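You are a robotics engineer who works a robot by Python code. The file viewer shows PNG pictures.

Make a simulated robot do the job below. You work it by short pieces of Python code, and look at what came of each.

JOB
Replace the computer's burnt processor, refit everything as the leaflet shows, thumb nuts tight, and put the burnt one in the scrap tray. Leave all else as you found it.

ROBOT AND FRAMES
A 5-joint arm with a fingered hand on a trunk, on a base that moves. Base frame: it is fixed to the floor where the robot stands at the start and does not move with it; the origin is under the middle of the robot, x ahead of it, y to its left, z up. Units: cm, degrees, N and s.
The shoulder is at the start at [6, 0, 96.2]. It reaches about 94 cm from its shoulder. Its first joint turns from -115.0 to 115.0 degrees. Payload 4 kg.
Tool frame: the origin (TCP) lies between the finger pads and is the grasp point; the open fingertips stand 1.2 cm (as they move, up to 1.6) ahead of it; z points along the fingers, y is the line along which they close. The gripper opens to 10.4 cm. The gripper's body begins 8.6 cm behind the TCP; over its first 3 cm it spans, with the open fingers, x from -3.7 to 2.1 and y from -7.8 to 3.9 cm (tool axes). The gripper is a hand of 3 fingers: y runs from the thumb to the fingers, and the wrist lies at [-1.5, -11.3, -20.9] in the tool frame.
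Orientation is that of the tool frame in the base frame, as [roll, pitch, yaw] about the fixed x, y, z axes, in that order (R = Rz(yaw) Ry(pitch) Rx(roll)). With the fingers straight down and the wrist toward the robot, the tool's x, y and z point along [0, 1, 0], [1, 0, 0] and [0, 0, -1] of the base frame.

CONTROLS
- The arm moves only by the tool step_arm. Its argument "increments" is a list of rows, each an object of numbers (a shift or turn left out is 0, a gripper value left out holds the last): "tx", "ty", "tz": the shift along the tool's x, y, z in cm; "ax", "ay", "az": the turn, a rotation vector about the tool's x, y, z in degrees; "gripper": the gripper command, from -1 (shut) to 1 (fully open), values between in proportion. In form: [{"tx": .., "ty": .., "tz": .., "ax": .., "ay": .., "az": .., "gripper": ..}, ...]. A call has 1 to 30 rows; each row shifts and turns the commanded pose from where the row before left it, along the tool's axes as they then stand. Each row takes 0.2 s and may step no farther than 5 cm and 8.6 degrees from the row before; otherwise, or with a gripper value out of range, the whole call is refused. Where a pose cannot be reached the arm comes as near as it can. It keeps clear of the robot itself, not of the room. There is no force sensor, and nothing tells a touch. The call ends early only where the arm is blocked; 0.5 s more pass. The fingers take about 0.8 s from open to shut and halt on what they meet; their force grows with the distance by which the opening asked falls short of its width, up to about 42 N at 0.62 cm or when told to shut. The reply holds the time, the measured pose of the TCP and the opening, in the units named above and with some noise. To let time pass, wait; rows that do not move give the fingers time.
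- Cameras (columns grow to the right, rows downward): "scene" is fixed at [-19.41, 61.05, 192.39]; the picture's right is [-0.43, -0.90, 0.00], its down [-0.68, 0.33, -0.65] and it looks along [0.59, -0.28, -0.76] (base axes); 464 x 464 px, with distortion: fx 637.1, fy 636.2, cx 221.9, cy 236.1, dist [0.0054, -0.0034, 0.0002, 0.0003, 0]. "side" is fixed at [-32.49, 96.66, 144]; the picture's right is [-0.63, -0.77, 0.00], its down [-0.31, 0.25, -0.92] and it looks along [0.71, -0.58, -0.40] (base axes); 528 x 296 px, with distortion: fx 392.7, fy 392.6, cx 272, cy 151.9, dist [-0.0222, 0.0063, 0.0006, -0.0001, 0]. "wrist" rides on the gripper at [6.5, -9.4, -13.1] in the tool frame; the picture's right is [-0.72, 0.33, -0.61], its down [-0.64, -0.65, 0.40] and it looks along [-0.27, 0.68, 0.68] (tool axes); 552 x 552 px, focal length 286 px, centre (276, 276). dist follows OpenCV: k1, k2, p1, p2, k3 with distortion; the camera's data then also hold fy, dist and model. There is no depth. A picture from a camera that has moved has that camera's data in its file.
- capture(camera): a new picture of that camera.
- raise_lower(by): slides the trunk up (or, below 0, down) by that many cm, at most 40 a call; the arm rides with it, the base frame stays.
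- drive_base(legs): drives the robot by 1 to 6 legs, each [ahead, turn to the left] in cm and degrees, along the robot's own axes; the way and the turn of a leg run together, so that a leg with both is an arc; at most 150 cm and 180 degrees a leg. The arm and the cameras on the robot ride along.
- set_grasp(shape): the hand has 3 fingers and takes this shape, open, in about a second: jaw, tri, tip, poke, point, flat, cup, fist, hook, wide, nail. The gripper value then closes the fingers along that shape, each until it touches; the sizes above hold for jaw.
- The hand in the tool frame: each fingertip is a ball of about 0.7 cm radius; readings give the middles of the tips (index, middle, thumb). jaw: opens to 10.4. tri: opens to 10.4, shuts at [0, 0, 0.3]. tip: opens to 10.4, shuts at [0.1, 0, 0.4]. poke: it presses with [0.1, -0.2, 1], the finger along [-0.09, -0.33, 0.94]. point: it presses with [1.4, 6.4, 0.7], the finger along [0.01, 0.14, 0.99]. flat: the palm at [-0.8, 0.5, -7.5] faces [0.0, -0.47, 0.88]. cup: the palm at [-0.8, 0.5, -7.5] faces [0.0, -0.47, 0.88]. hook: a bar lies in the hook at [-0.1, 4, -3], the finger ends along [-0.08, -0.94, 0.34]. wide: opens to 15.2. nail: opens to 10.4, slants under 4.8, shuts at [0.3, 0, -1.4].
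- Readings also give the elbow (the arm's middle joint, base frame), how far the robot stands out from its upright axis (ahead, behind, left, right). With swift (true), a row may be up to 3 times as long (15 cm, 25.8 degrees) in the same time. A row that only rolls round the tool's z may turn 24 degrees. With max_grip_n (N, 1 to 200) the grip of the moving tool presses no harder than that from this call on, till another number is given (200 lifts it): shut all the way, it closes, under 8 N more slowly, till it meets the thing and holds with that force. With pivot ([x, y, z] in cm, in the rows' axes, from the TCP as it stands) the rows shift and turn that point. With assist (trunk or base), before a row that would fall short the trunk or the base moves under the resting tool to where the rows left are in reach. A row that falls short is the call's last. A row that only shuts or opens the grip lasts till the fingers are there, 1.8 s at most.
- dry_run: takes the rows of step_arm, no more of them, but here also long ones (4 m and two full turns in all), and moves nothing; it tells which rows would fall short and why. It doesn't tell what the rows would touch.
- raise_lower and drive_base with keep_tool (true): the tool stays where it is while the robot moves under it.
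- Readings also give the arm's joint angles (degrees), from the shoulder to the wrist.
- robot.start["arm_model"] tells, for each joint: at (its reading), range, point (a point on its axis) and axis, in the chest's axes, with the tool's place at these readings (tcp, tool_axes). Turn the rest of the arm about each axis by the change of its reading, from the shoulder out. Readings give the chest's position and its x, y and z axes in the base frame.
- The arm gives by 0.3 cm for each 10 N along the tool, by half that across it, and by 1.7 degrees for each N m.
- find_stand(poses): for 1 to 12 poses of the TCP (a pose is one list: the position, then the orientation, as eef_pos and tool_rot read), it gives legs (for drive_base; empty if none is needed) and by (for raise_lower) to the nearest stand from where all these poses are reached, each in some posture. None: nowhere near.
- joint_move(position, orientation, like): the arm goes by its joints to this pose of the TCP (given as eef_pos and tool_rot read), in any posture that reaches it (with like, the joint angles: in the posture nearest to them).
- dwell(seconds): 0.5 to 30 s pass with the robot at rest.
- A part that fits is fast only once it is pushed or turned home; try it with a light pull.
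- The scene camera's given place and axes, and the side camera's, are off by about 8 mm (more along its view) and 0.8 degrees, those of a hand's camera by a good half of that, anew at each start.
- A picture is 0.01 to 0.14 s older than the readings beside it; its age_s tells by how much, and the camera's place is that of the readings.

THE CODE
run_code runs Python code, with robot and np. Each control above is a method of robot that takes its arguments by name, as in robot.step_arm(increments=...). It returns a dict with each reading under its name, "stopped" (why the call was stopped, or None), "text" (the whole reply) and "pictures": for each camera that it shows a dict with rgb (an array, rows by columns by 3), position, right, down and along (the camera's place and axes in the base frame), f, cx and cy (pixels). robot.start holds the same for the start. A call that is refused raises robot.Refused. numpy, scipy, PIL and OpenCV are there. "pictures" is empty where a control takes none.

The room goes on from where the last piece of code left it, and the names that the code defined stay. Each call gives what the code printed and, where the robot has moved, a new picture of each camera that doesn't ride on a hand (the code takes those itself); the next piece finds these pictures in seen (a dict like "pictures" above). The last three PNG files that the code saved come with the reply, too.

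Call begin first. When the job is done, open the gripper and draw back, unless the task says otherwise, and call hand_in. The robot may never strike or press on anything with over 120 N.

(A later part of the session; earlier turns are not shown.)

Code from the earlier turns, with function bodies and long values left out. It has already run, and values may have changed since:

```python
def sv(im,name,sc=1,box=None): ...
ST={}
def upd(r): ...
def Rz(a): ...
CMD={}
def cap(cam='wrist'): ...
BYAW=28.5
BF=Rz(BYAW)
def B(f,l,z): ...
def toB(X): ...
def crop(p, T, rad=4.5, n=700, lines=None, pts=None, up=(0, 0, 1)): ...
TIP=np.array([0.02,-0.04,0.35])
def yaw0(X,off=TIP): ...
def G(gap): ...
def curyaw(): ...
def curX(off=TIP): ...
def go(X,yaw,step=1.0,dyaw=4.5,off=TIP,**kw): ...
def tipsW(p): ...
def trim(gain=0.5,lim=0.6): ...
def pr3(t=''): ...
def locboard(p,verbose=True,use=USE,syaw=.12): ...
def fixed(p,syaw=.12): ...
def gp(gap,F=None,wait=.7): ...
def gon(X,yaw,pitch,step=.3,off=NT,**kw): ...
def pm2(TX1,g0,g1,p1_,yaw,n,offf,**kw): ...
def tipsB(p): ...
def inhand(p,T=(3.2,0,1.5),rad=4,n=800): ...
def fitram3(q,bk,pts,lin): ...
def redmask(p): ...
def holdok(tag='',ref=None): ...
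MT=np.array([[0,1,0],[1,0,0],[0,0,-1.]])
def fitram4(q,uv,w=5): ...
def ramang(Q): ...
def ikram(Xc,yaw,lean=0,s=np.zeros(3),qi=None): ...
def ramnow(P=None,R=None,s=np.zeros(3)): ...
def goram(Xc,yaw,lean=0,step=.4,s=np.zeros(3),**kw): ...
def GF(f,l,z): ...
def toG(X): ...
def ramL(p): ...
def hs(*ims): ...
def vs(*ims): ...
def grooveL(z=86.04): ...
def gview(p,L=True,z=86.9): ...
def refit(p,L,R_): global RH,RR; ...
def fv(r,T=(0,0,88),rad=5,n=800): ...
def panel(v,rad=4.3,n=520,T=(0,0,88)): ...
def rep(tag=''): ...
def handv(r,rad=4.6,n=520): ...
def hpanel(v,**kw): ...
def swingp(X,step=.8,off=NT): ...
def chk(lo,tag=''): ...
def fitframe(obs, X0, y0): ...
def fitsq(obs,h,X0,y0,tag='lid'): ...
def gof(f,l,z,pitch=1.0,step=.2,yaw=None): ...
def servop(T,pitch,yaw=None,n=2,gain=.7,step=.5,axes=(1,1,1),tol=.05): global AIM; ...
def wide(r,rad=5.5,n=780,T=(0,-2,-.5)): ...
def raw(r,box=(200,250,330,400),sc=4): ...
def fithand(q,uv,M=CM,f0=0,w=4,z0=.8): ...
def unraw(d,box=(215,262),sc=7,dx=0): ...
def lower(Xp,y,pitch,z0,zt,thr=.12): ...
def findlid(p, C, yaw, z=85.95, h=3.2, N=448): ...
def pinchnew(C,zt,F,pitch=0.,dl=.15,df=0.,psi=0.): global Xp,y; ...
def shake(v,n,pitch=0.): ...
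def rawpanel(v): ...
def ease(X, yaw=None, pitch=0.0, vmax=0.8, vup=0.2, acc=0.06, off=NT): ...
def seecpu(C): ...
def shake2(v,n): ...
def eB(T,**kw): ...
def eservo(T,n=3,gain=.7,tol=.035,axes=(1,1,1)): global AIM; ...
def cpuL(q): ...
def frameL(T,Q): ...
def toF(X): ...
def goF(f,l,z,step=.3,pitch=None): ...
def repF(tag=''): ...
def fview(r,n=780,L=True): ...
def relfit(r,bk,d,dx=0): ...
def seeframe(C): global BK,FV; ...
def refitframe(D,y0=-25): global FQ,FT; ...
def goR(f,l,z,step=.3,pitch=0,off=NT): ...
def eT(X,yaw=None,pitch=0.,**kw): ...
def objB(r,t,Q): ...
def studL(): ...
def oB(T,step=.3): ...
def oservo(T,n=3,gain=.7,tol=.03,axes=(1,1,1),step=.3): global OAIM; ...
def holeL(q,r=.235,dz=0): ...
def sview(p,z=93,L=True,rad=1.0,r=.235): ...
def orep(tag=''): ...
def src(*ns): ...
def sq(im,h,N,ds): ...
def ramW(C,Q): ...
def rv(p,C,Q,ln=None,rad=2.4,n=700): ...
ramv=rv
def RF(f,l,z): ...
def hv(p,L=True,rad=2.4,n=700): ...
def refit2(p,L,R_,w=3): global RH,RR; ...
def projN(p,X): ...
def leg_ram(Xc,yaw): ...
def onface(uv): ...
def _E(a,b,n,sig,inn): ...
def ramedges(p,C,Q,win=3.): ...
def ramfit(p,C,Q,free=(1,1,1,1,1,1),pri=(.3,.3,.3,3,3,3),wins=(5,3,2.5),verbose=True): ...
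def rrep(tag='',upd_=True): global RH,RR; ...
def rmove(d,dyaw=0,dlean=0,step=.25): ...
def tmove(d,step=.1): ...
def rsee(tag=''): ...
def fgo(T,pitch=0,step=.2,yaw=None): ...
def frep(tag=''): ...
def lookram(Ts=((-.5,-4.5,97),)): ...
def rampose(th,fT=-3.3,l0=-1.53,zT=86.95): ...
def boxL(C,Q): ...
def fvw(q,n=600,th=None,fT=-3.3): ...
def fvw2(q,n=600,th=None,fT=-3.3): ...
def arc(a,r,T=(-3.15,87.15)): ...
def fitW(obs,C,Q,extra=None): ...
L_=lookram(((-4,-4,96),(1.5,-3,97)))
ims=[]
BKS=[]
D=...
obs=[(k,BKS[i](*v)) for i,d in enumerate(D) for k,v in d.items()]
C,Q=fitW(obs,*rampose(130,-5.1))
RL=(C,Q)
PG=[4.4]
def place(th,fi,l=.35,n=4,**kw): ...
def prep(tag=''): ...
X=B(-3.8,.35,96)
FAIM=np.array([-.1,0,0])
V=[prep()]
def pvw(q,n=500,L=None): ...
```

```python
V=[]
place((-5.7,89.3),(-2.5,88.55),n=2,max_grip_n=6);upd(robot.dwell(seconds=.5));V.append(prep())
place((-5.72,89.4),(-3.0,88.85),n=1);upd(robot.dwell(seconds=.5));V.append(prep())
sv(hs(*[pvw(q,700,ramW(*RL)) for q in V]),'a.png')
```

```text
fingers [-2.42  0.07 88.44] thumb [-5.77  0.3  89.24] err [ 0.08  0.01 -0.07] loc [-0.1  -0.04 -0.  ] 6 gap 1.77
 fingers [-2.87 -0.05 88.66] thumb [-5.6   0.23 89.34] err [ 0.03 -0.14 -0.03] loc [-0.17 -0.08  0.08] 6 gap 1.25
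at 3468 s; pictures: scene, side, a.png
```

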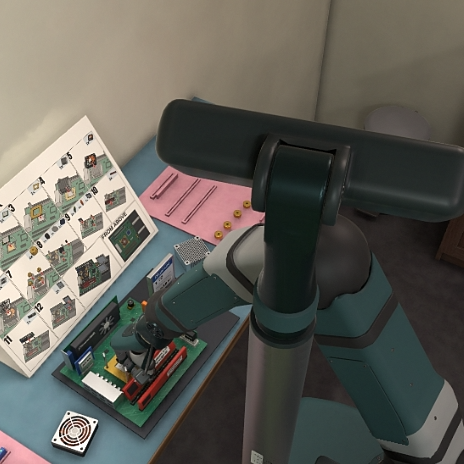

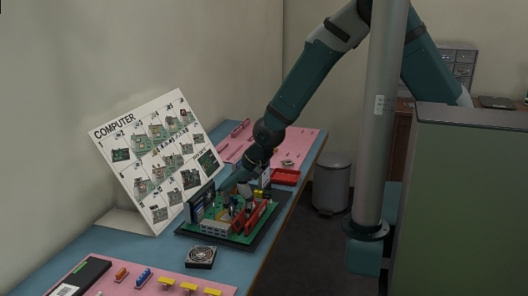

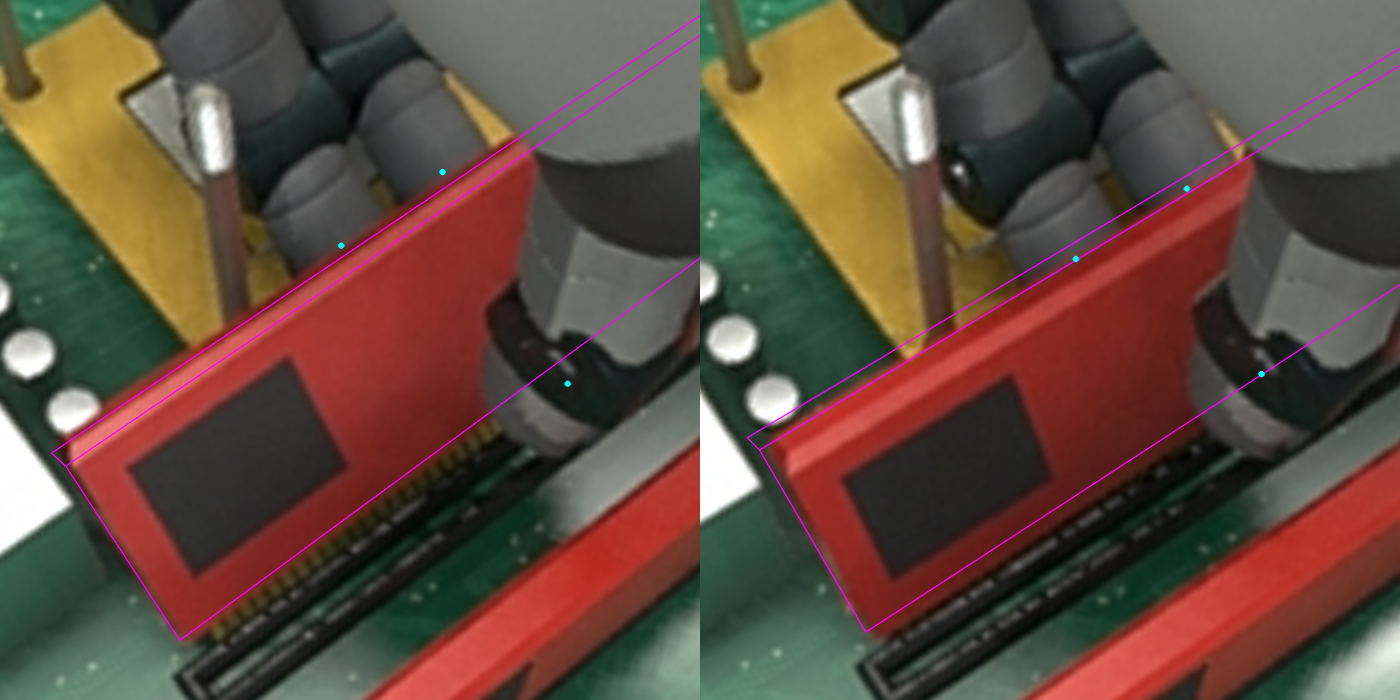

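```python
V=[]
place((-5.78,89.55),(-3.5,89.2),n=2);upd(robot.dwell(seconds=.5));V.append(prep())
q=V[-1];C,Q=ramfit(q,*rampose(108,-5.08),pri=(.3,.3,.3,8,3,3),wins=(6,4,2.5));print(toB(C),ramang(Q)-[0,0,BYAW])
for t in tipsW(q):print(Q.T@(t-C))
sv(hs(pvw(q,700,ramW(C,Q)),crop(q,B(-4.5,-6.5,88.8),3,700,lines=ramW(C,Q))),'a.png')
```

```text
fingers [-3.45  0.19 89.09] thumb [-5.8   0.34 89.53] err [-0.    0.07 -0.07] loc [-0.15  0.   -0.05] 7 gap 0.88
  n 77 rms 0.36 dv [-0.17 -0.06  0.08 -4.4  -0.81  0.42] [-0.2, 0.3, 0.2, -0.1, -0.3, -0.2, -0.2, 0.8, -0.0, 0.3, 0.1, -0.5]
[-4.99 -1.59 87.53] [13.6  -0.64  0.65]
[1.14 2.58 1.92]
[1.15 0.91 1.88]
[-1.24  1.91  1.79]
at 3470 s; pictures: scene, side, a.png
```

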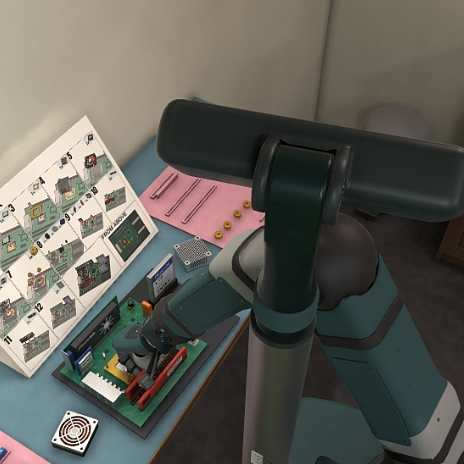

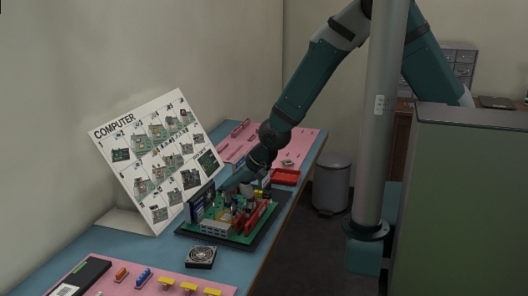

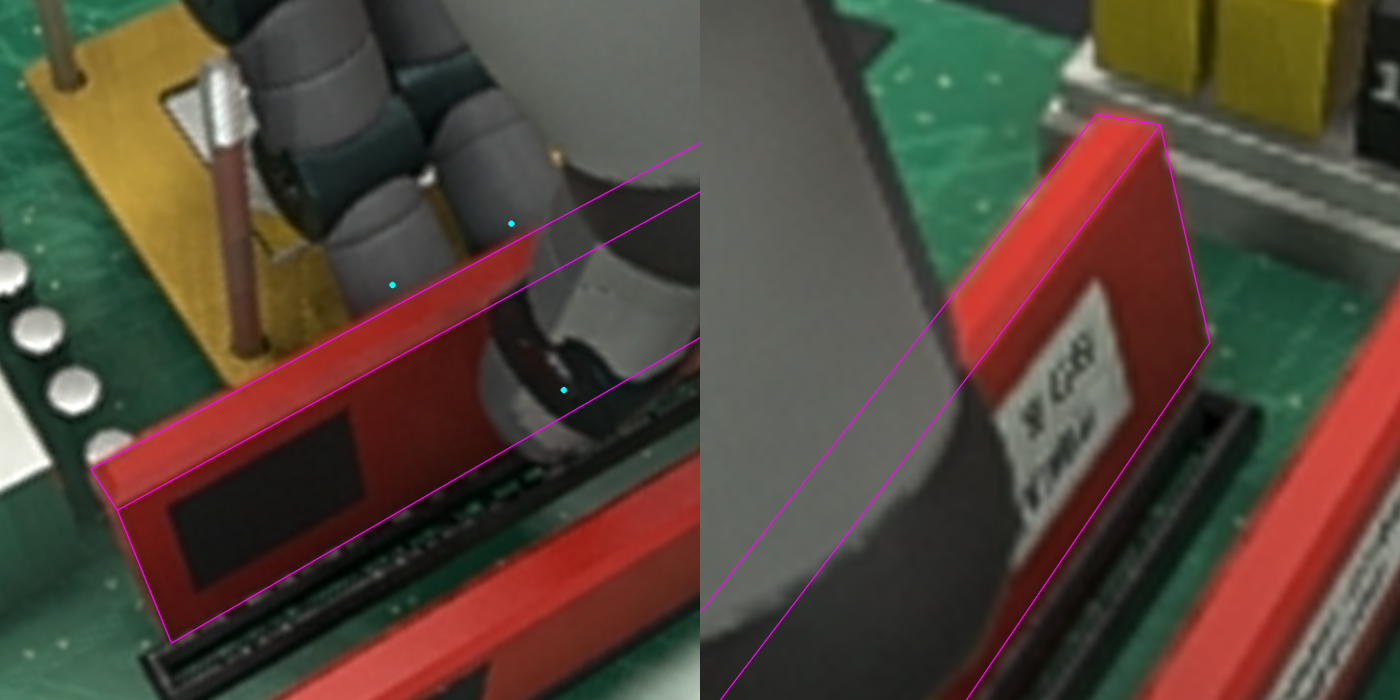

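```python
tmove([.02,0,.1])
upd(robot.step_arm(increments=[{'gripper':G(.12)},{},{}],max_grip_n=10));upd(robot.dwell(seconds=1));pr3('shut');PG[0]=.12
q=prep();C,Q=ramfit(q,C,Q,pri=(.3,.3,.3,8,3,3),wins=(6,4,2.5));print(toB(C),ramang(Q)-[0,0,BYAW])
for t in tipsW(q):print(Q.T@(t-C))
P,R=q['tool'];RH,RR=R.T@(C-P),R.T@Q;print(ramang(MT.T@RR))
sv(hs(pvw(q,700,ramW(C,Q)),crop(q,B(-4.5,-6.5,88.8),3,700,lines=ramW(C,Q))),'a.png')
```

```text
shut 0.24 0.24 [[0.57, 0.69, 0.4], [-1.18, 0.77, 0.41], [-0.07, -0.95, 0.36]] 3472.8
 fingers [-3.91  0.07 89.4 ] thumb [-5.57  0.3  89.7 ] err [0.01 0.01 0.09] loc [-0.06 -0.05 -0.02] 7 gap 0.24
  n 79 rms 0.36 dv [-0.1  -0.01  0.06 -2.14  0.36 -0.24] [-0.2, 0.3, 0.2, -0.1, -0.2, -0.2, -0.2, 0.9, -0.1, 0.3, 0.0, -0.4]
[-5.07 -1.6  87.61] [11.46 -0.35  0.32]
[0.75 2.52 2.  ]
[0.83 0.77 1.99]
[-0.89  1.89  1.96]
[ 2.6  -0.34  0.16]
at 3473 s; pictures: scene, side, a.png
```

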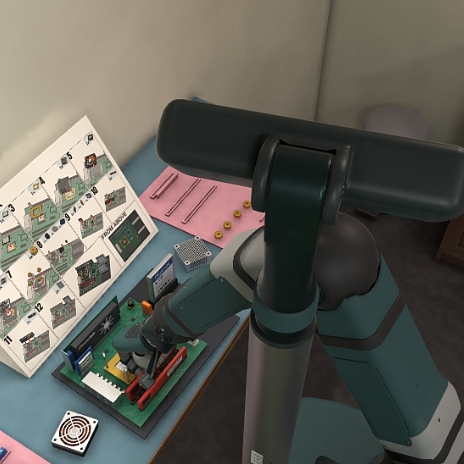

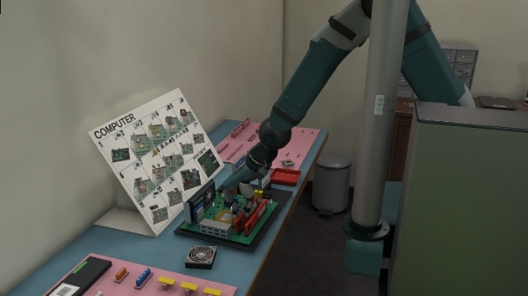

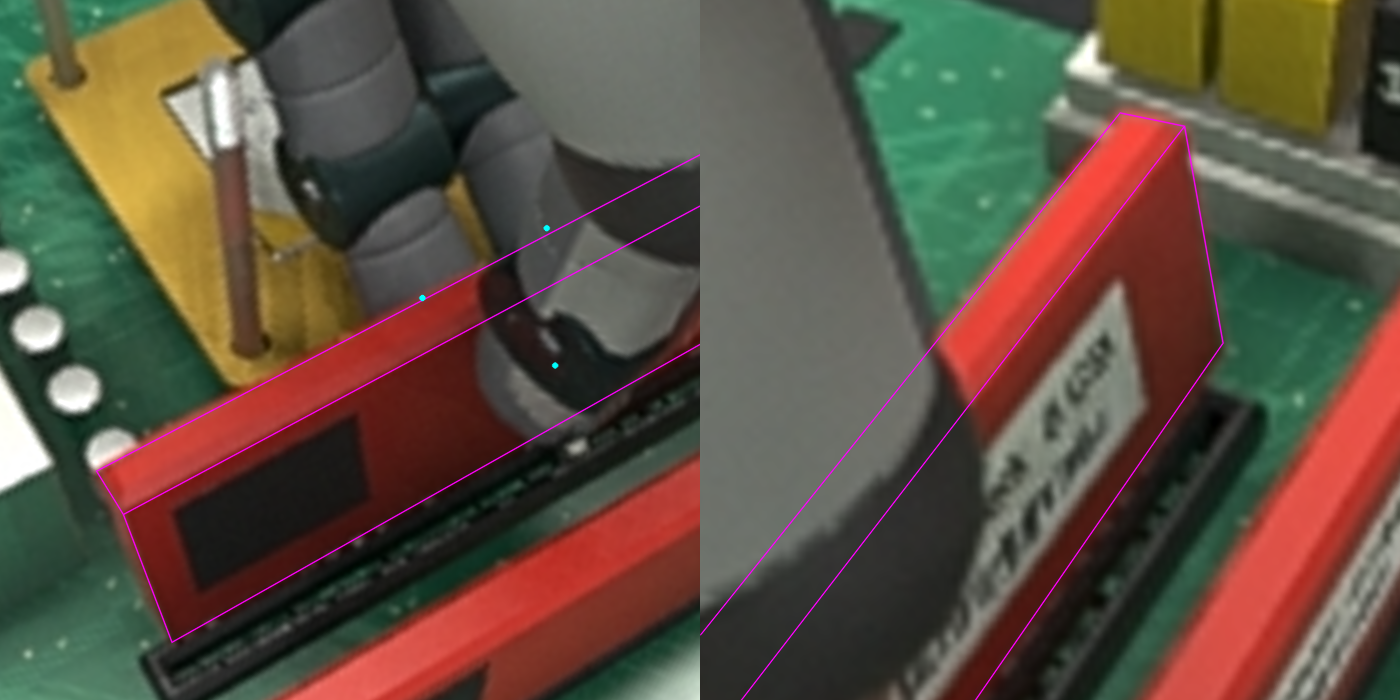

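```python
R2=[B(-7.7,-1.28,87.58),Rz(29.2)]
p=rrep('start')
rmove([.1,0,.5],step=.1);p=rrep()
rmove([0,0.1,.45],0,7-rrep.a[0],step=.12);p=rrep()
sv(hv(p),'a.png')
```

```text
start rel [ 0.58 -0.36 -0.08] ang [11.42 -0.27  0.12] tongue L [ 0.47 -0.36 -0.1 ] R [ 0.49 -0.36 -0.04] ram2 [-7.73 -1.31 87.69] err [0.01 0.01 0.09] gap 0.24 maxres 0.8 0.4
 rel [ 0.6  -0.27  0.39] ang [11.77 -0.19 -0.36] tongue L [ 0.53 -0.27  0.38] R [ 0.45 -0.27  0.43] ram2 [-7.74 -1.31 87.61] err [-0.05  0.09 -0.03] gap 0.24 maxres 0.7 0.3
 rel [ 0.58 -0.29  0.94] ang [6.98 0.41 0.89] tongue L [ 0.42 -0.29  0.99] R [ 0.61 -0.29  0.9 ] ram2 [-7.82 -1.31 87.6 ] err [-0.16 -0.05  0.04] gap 0.24 maxres 0.7 0.5
at 3476 s; pictures: scene, side, a.png
```

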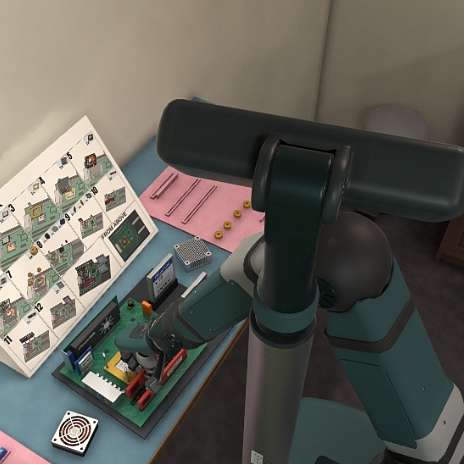

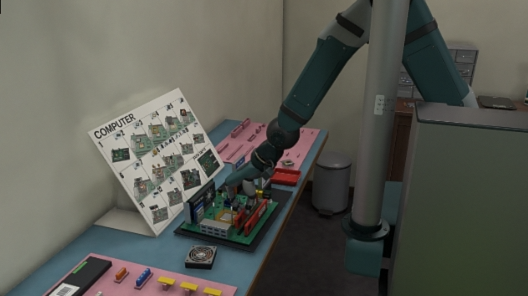

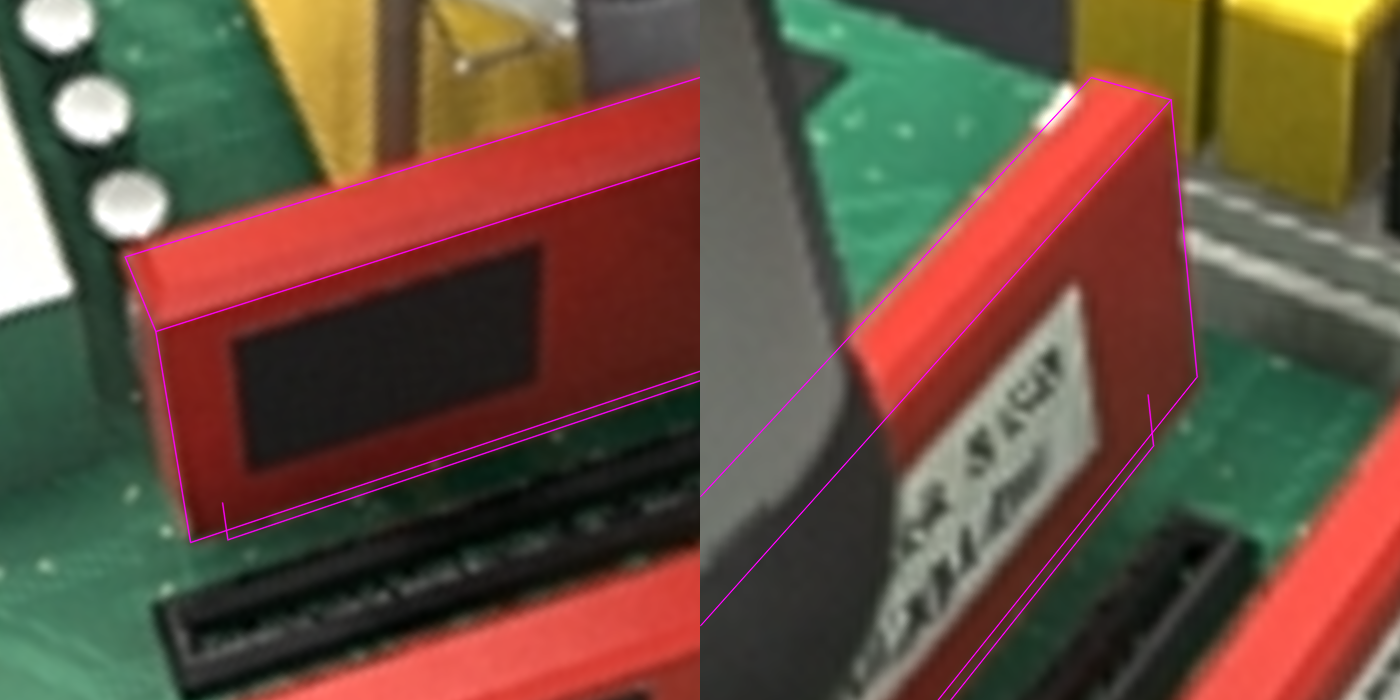

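```python
def rerr(): return np.array([rrep.c[0]-.5*np.sin(np.radians(rrep.a[0])),rrep.c[1],0])
def slotL(p):
    C2,Q2=ramfit(p,*R2,pri=(.3,.3,.1,.5,.3,1),verbose=False);Y=Rz(ramang(Q2)[2]-.1);W=lambda f,l:C2+Y@[2.01+f,.01+l,-.07]
    return [[W(.235,6.59),W(-.235,6.59),W(-.235,-6.59),W(.235,-6.59),W(.235,6.59)]]
def svw(p,n=700):
    P,R=p['tool'];C=P+R@RH;Q=R@RR;ln=ramL(p)+slotL(p)
    return hs(crop(p,C+Q@[0,5.8,.2],1.6,n,lines=ln),crop(p,C+Q@[0,-5.8,.2],1.9,n,lines=ln))
rmove(-rerr()*.9+[0,0,-.1],-.7*rrep.a[2],step=.12);p=rrep()
rmove(-rerr()*.7+[0,0,-.12],-.6*rrep.a[2],step=.12);p=rrep()
sv(svw(p),'a.png')
```

```text
rel [0.16 0.04 0.77] ang [6.85 1.09 0.52] tongue L [0.04 0.05 0.9 ] R [0.15 0.05 0.66] ram2 [-7.74 -1.29 87.6 ] err [-0.04  0.03 -0.04] gap 0.24 maxres 0.6 0.8
 rel [0.15 0.1  0.67] ang [ 6.7   1.19 -0.47] tongue L [0.15 0.11 0.81] R [0.04 0.11 0.55] ram2 [-7.75 -1.31 87.63] err [ 0.04  0.07 -0.01] gap 0.24 maxres 0.7 0.7
at 3480 s; pictures: scene, side, a.png
```

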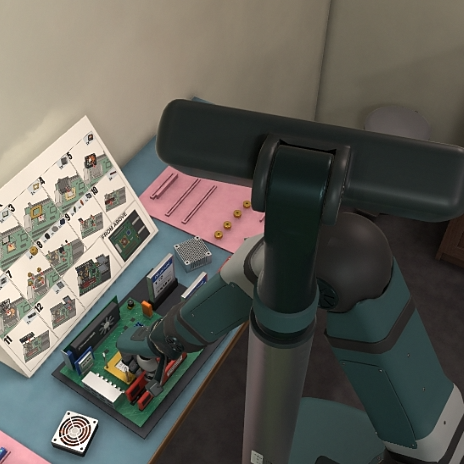

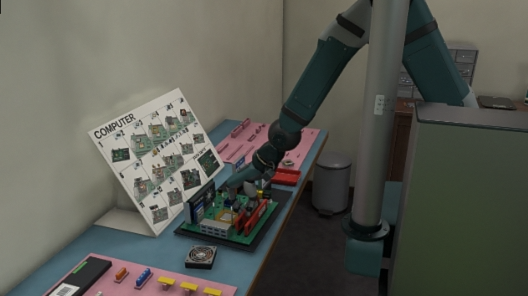

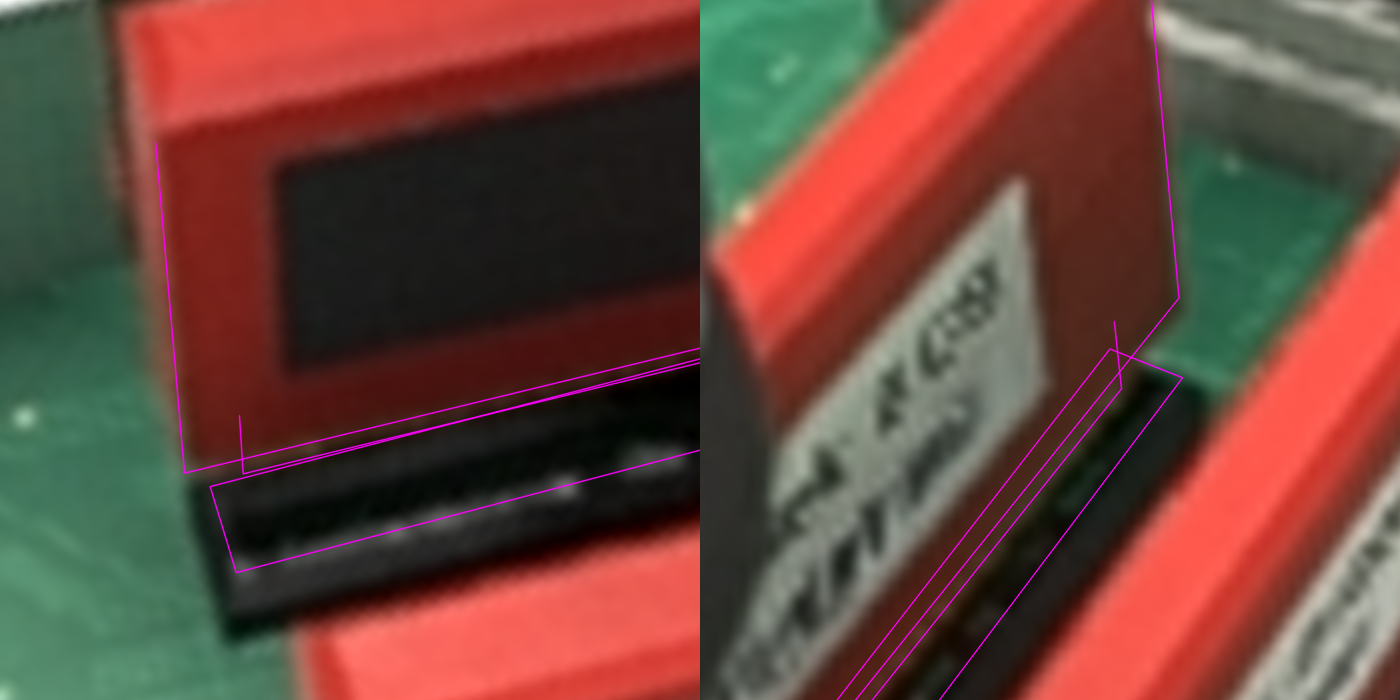

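```python
rmove([-.08,-.08,-.1],.4,step=.1);p=rrep()
for k in range(4):
    e=rerr()
    if abs(e[0])>.12 or abs(e[1])>.13 or abs(rrep.a[2])>.8: print('off');break
    rmove(-.5*e+[0,0,-.16],step=.08);p=rrep()
    if rrep.e[2]>.2 or rrep.c[2]<.05:break
sv(svw(p),'a.png')
```

```text
rel [ 0.02 -0.02  0.54] ang [ 6.47  0.79 -0.4 ] tongue L [ 0.01 -0.02  0.63] R [-0.08 -0.01  0.46] ram2 [-7.78 -1.31 87.63] err [-0.06  0.04 -0.01] gap 0.24 maxres 0.7 0.9
 rel [ 0.06 -0.01  0.5 ] ang [ 6.6   0.78 -0.41] tongue L [ 0.05 -0.    0.59] R [-0.04 -0.    0.42] ram2 [-7.8  -1.31 87.65] err [-0.06  0.04  0.14] gap 0.24 maxres 0.7 0.9
 rel [ 0.11 -0.07  0.36] ang [ 6.48  0.63 -0.47] tongue L [ 0.11 -0.06  0.43] R [ 0.01 -0.06  0.29] ram2 [-7.79 -1.25 87.65] err [-0.01  0.02  0.17] gap 0.27 maxres 0.8 0.9
 rel [ 0.09 -0.04  0.1 ] ang [ 6.85  0.65 -0.34] tongue L [ 0.07 -0.04  0.17] R [-0.01 -0.03  0.03] ram2 [-7.72 -1.33 87.65] err [ 0.01 -0.01  0.06] gap 0.27 maxres 1.8 0.8
 rel [ 0.08 -0.02  0.04] ang [ 5.69  0.68 -0.34] tongue L [ 0.06 -0.01  0.12] R [-0.01 -0.01 -0.03] ram2 [-7.76 -1.25 87.62] err [-0.08  0.1   0.14] gap 0.28 maxres 1.7 0.8
at 3486 s; pictures: scene, side, a.png
```

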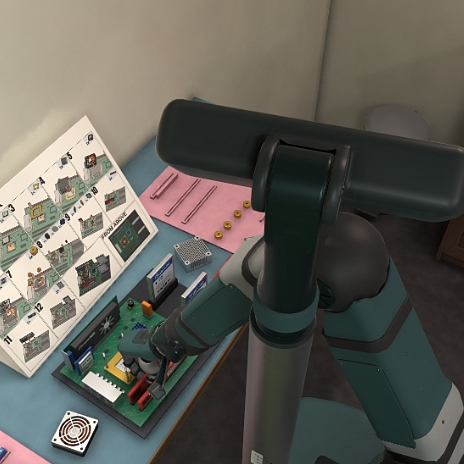

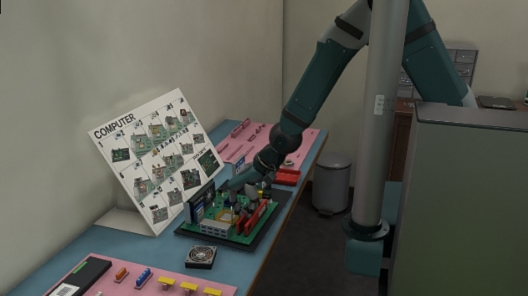

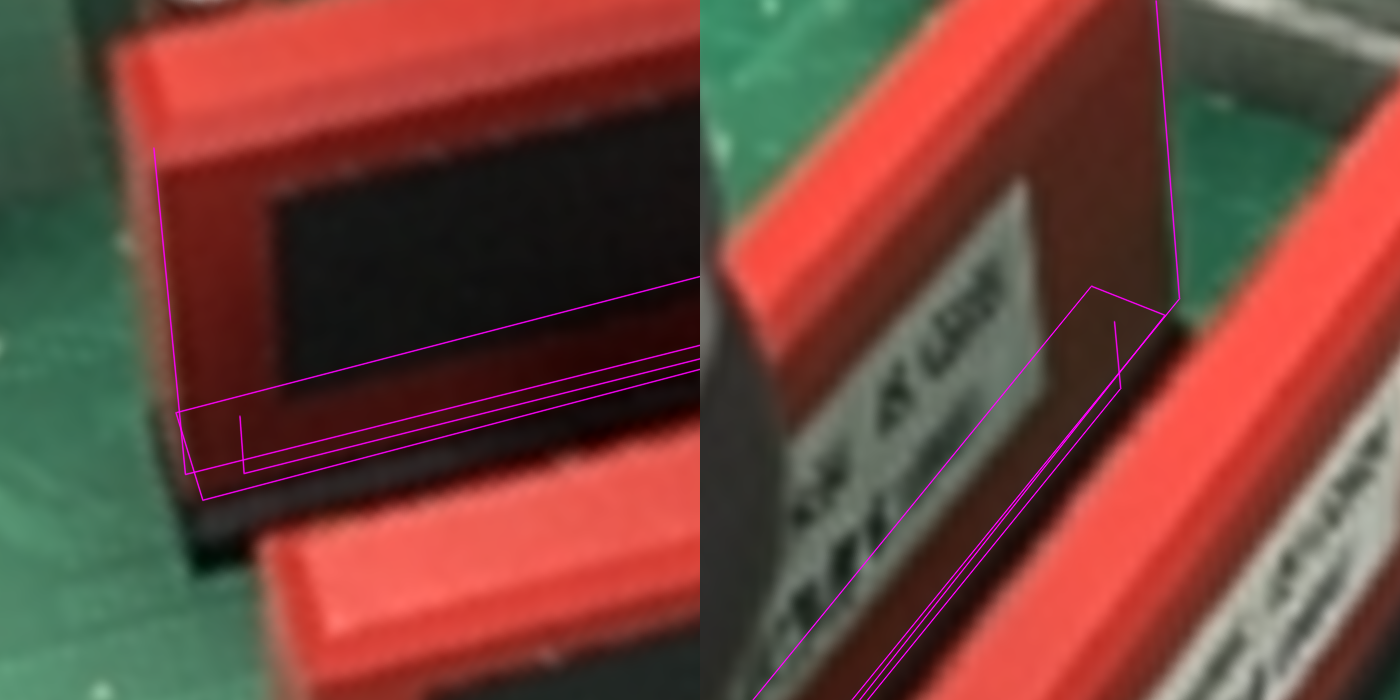

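```python
def both(p,tag='',L0=0):
    C2,Q2=ramfit(p,*R2,pri=(.3,.3,.1,.5,.3,1),verbose=False);r2=ramfit.res;Y=Rz(ramang(Q2)[2])
    C1,Q1=ramfit(p,C2+Y@[2.01,0,0],Y@rv([0,L0,0]),pri=(.3,.3,.3,6,3,3),wins=(4,3,2.5),verbose=False);r1=ramfit.res
    both.c=Y.T@(C1-C2)-[2.01,0,0];both.a=ramang(Q1)-ramang(Q2);both.P=(C1,Q1,C2,Q2)
    print(tag,'rel',both.c,'ang',both.a,'err',(p['tool'][0]-CMD['p'])@BF,r1,np.nanmax(np.abs(r2)))
    return ramv(p,C1,Q1,ramW(C1,Q1)+ramW(C2,Q2),rad=2.8)
im=both(p,L0=2);sv(im,'a.png')
print([both.P[1].T@(t-both.P[0]) for t in tipsW(p)])
```

```text
rel [0.05 0.01 0.06] ang [ 4.44  0.41 -0.02] err [-0.08  0.1   0.14] [-0.3, 0.4, 0.0, -0.2, -0.2, -0.1, -0.1, 1.0, -0.1, 0.1, 0.1, -0.3] 0.8
[array([0.8 , 2.56, 1.89]), array([0.88, 0.81, 1.88]), array([-0.85,  1.88,  1.94])]
at 3486 s; pictures: a.png
```

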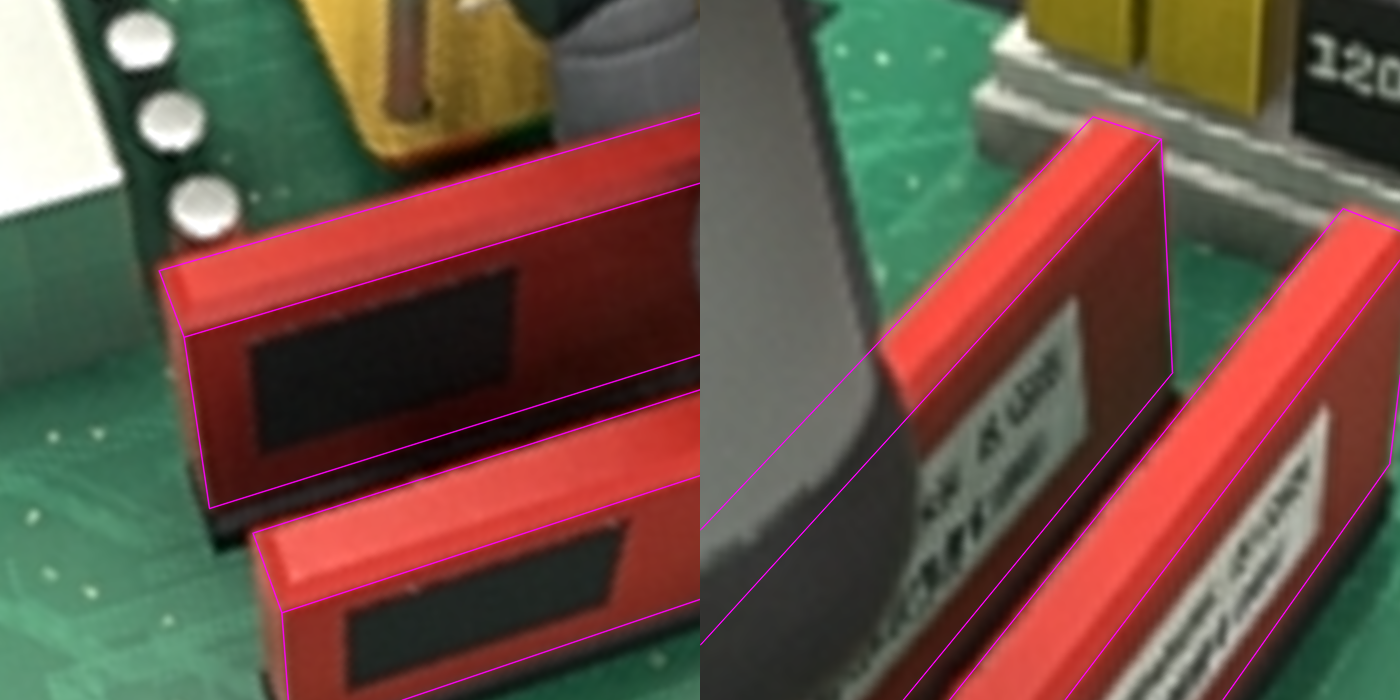

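```python
def tmove(d,step=.1,dp=0):
    gon(curX()+BF@np.array(d,float),curyaw(),np.degrees(np.arcsin(CMD['R'][2,1]))+dp,step=step,off=TIP)
print(np.degrees(np.arcsin(CMD['R'][2,1])))
ims=[]
tmove([-.06,0,-.03],.02,-3);upd(robot.dwell(seconds=.5));p=cap();ims.append(both(p,L0=3))
tmove([-.06,0,-.05],.02,-3);upd(robot.dwell(seconds=.5));p=cap();ims.append(both(p,L0=2))
print([both.P[1].T@(t-both.P[0]) for t in tipsW(p)])
sv(vs(*ims),'a.png')
```

```text
-3.9713567626969937
 rel [ 0.04 -0.05 -0.02] ang [ 4.49 -0.33 -0.01] err [-0.02 -0.01  0.1 ] [-0.3, 0.3, 0.1, -0.2, -0.2, -0.1, -0.0, 0.5, -0.1, 0.2, 0.0, -0.3] 0.5
 rel [ 0.03 -0.03 -0.02] ang [ 4.18 -0.25  0.05] err [ 0.05 -0.02  0.14] [-0.3, 0.2, 0.1, -0.2, -0.3, 0.0, 0.0, 0.5, -0.1, 0.2, 0.1, -0.3] 0.4
[array([0.8 , 2.55, 1.81]), array([0.86, 0.78, 1.95]), array([-0.83,  1.87,  2.03])]
at 3490 s; pictures: scene, side, a.png
```

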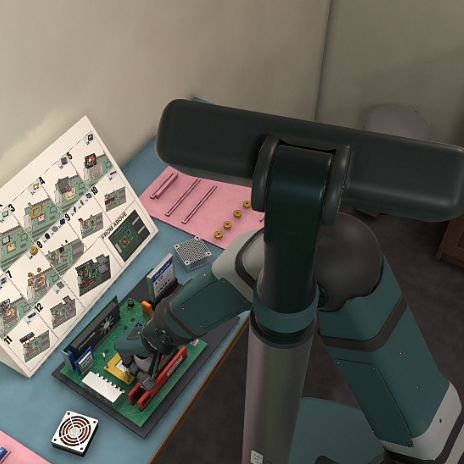

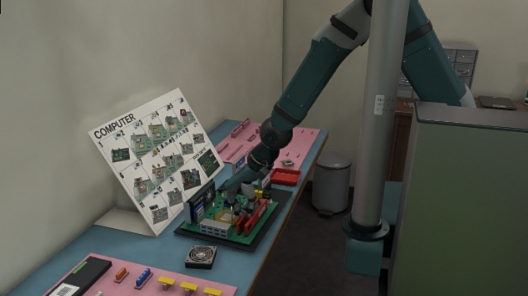

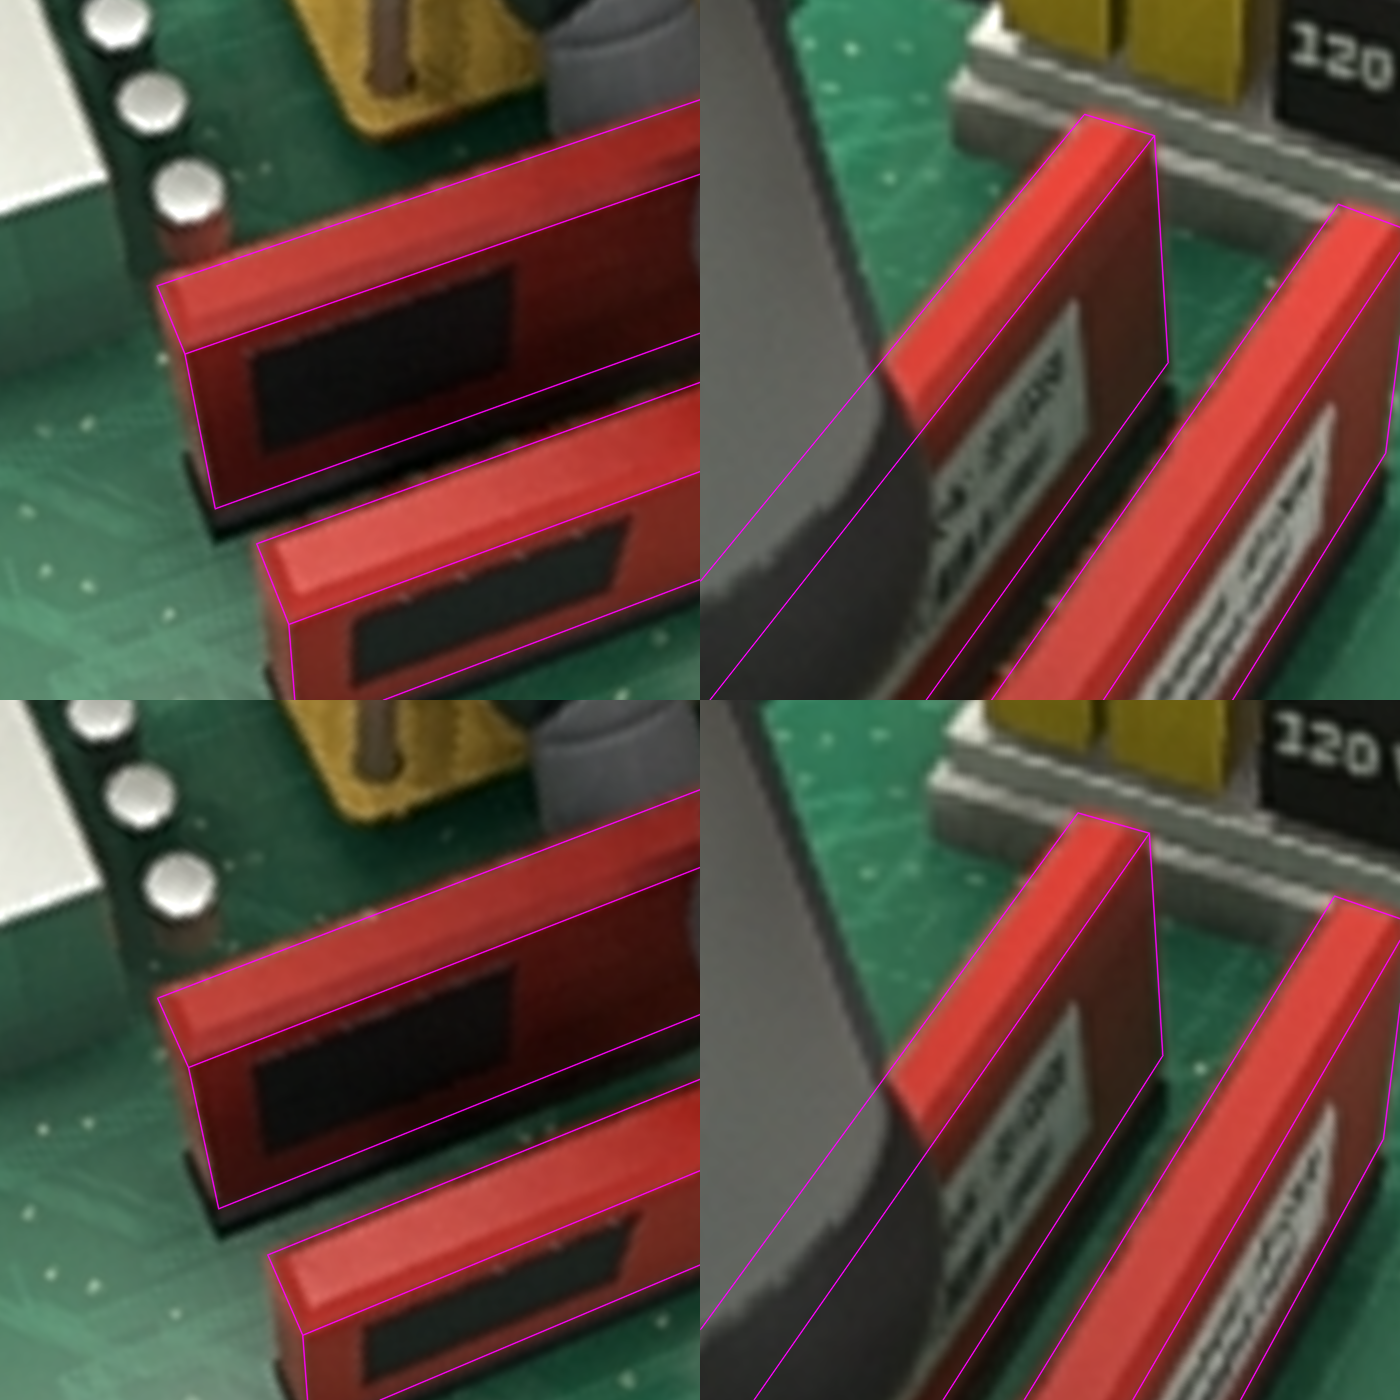

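```python
ims=[]
tmove([-.08,0,-.02],.02,-4);upd(robot.dwell(seconds=.5));p=cap();ims.append(both(p,L0=3))
tmove([-.08,0,-.12],.04,0);upd(robot.dwell(seconds=.5));p=cap();ims.append(both(p,L0=2))
print([both.P[1].T@(t-both.P[0]) for t in tipsW(p)],ST['finger_gap'])
sv(hs(ims[-1][:,:700],crop(p,B(-6.3,.5,90),2.5,700,pts=tipsW(p))),'a.png')
```

```text
rel [-0.   -0.02 -0.03] ang [ 2.8  -0.03 -0.09] err [-0.01 -0.01  0.15] [1.3, 0.6, 0.0, 0.0, -0.1, -0.0, -0.0, -0.4, -0.1, 0.1, -0.0, -0.1] 0.3
 rel [ 0.02 -0.02 -0.06] ang [ 0.51 -0.32 -0.22] err [ 0.12 -0.02  0.19] [1.0, 0.6, 0.1, nan, -0.0, -0.0, -0.1, -0.3, -0.1, 0.2, -0.1, -0.2] 0.4
[array([0.74, 2.56, 1.75]), array([0.82, 0.78, 1.88]), array([-0.91,  2.  ,  2.2 ])] 0.2
at 3493 s; pictures: scene, side, a.png
```

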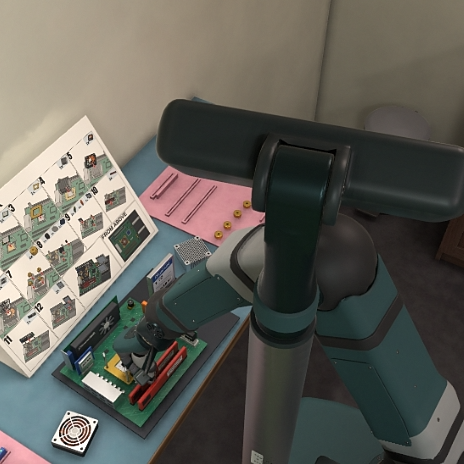

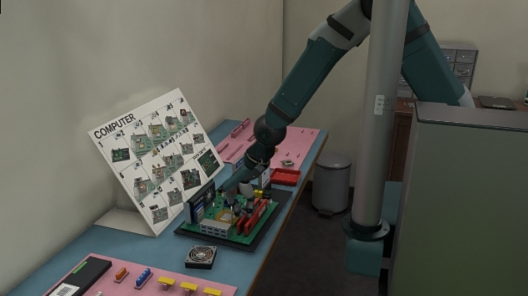

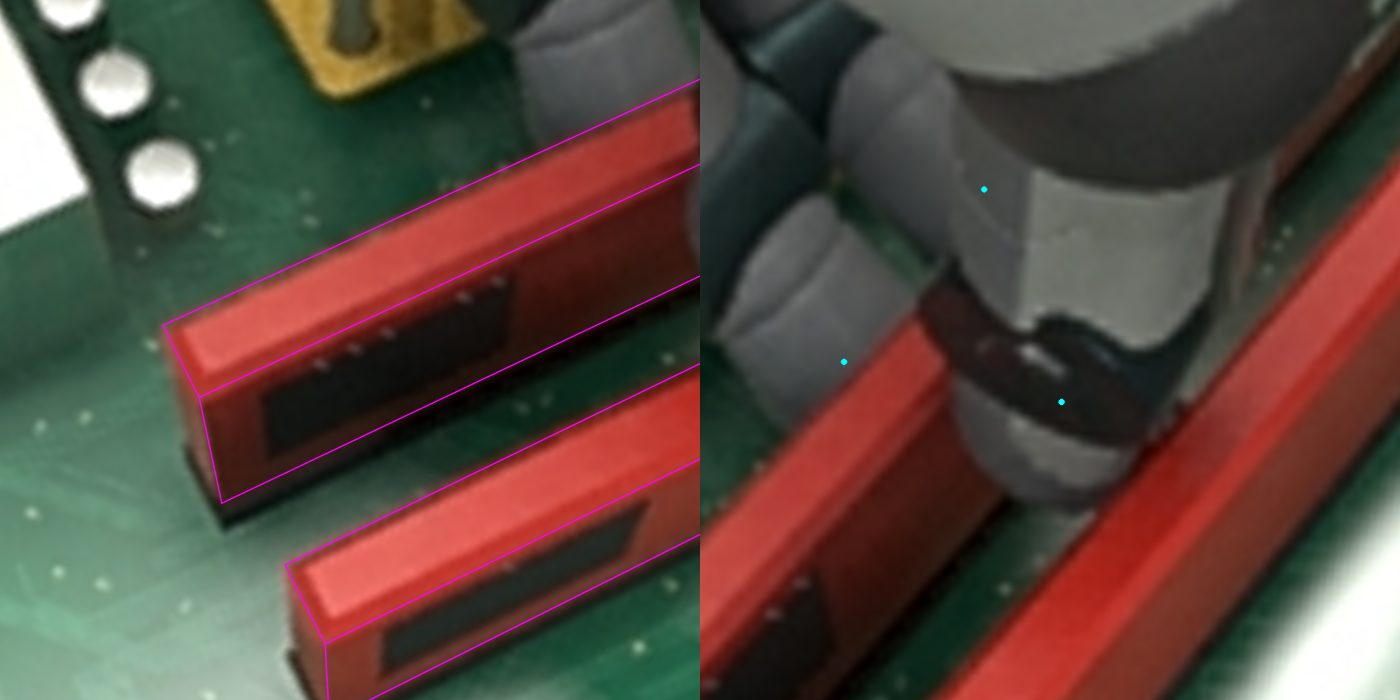

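```python
def omove(d,g0,g1,n=2):
    pm2(curX()+BF@np.array(d,float),g0,g1,np.degrees(np.arcsin(CMD['R'][2,1])),curyaw(),n,lambda g:TIP);upd(robot.dwell(seconds=.6))
ims=[]
omove([.2,0,.08],.12,1.0,1);p=cap();ims.append(both(p));pr3()
if abs(both.a[0])<8 and abs(both.c[2])<.2:
    omove([.33,0,.2],1.0,1.8,1);p=cap();ims.append(both(p));pr3()
    print([both.P[1].T@(t-both.P[0]) for t in tipsW(p)])
sv(vs(*ims),'a.png')
```

```text
rel [ 0.03 -0.02 -0.04] ang [ 0.32 -0.15 -0.29] err [-0.03  0.01  0.07] [0.9, 0.8, 0.1, 0.0, 0.1, -0.1, -0.1, -0.4, -0.1, 0.1, -0.1, -0.1] 0.4
 1.05 0.96 [[0.59, 1.16, 0.41], [-1.13, 1.04, 0.41], [0.04, -1.2, 0.19]] 3494.1
 rel [ 0.04 -0.04 -0.09] ang [ 0.42 -0.48 -0.39] err [ 0.12 -0.05 -0.16] [0.7, 0.8, 0.2, nan, 0.1, 0.1, 0.6, -0.3, -0.2, 0.2, -0.2, -0.2] 0.4
 2.05 1.75 [[0.69, 1.6, 0.39], [-1.11, 1.61, 0.38], [0.18, -1.55, 0.18]] 3495.4
[array([2.2 , 2.56, 1.44]), array([2.2 , 0.76, 1.42]), array([-0.82,  2.07,  2.35])]
at 3495 s; pictures: scene, side, a.png
```

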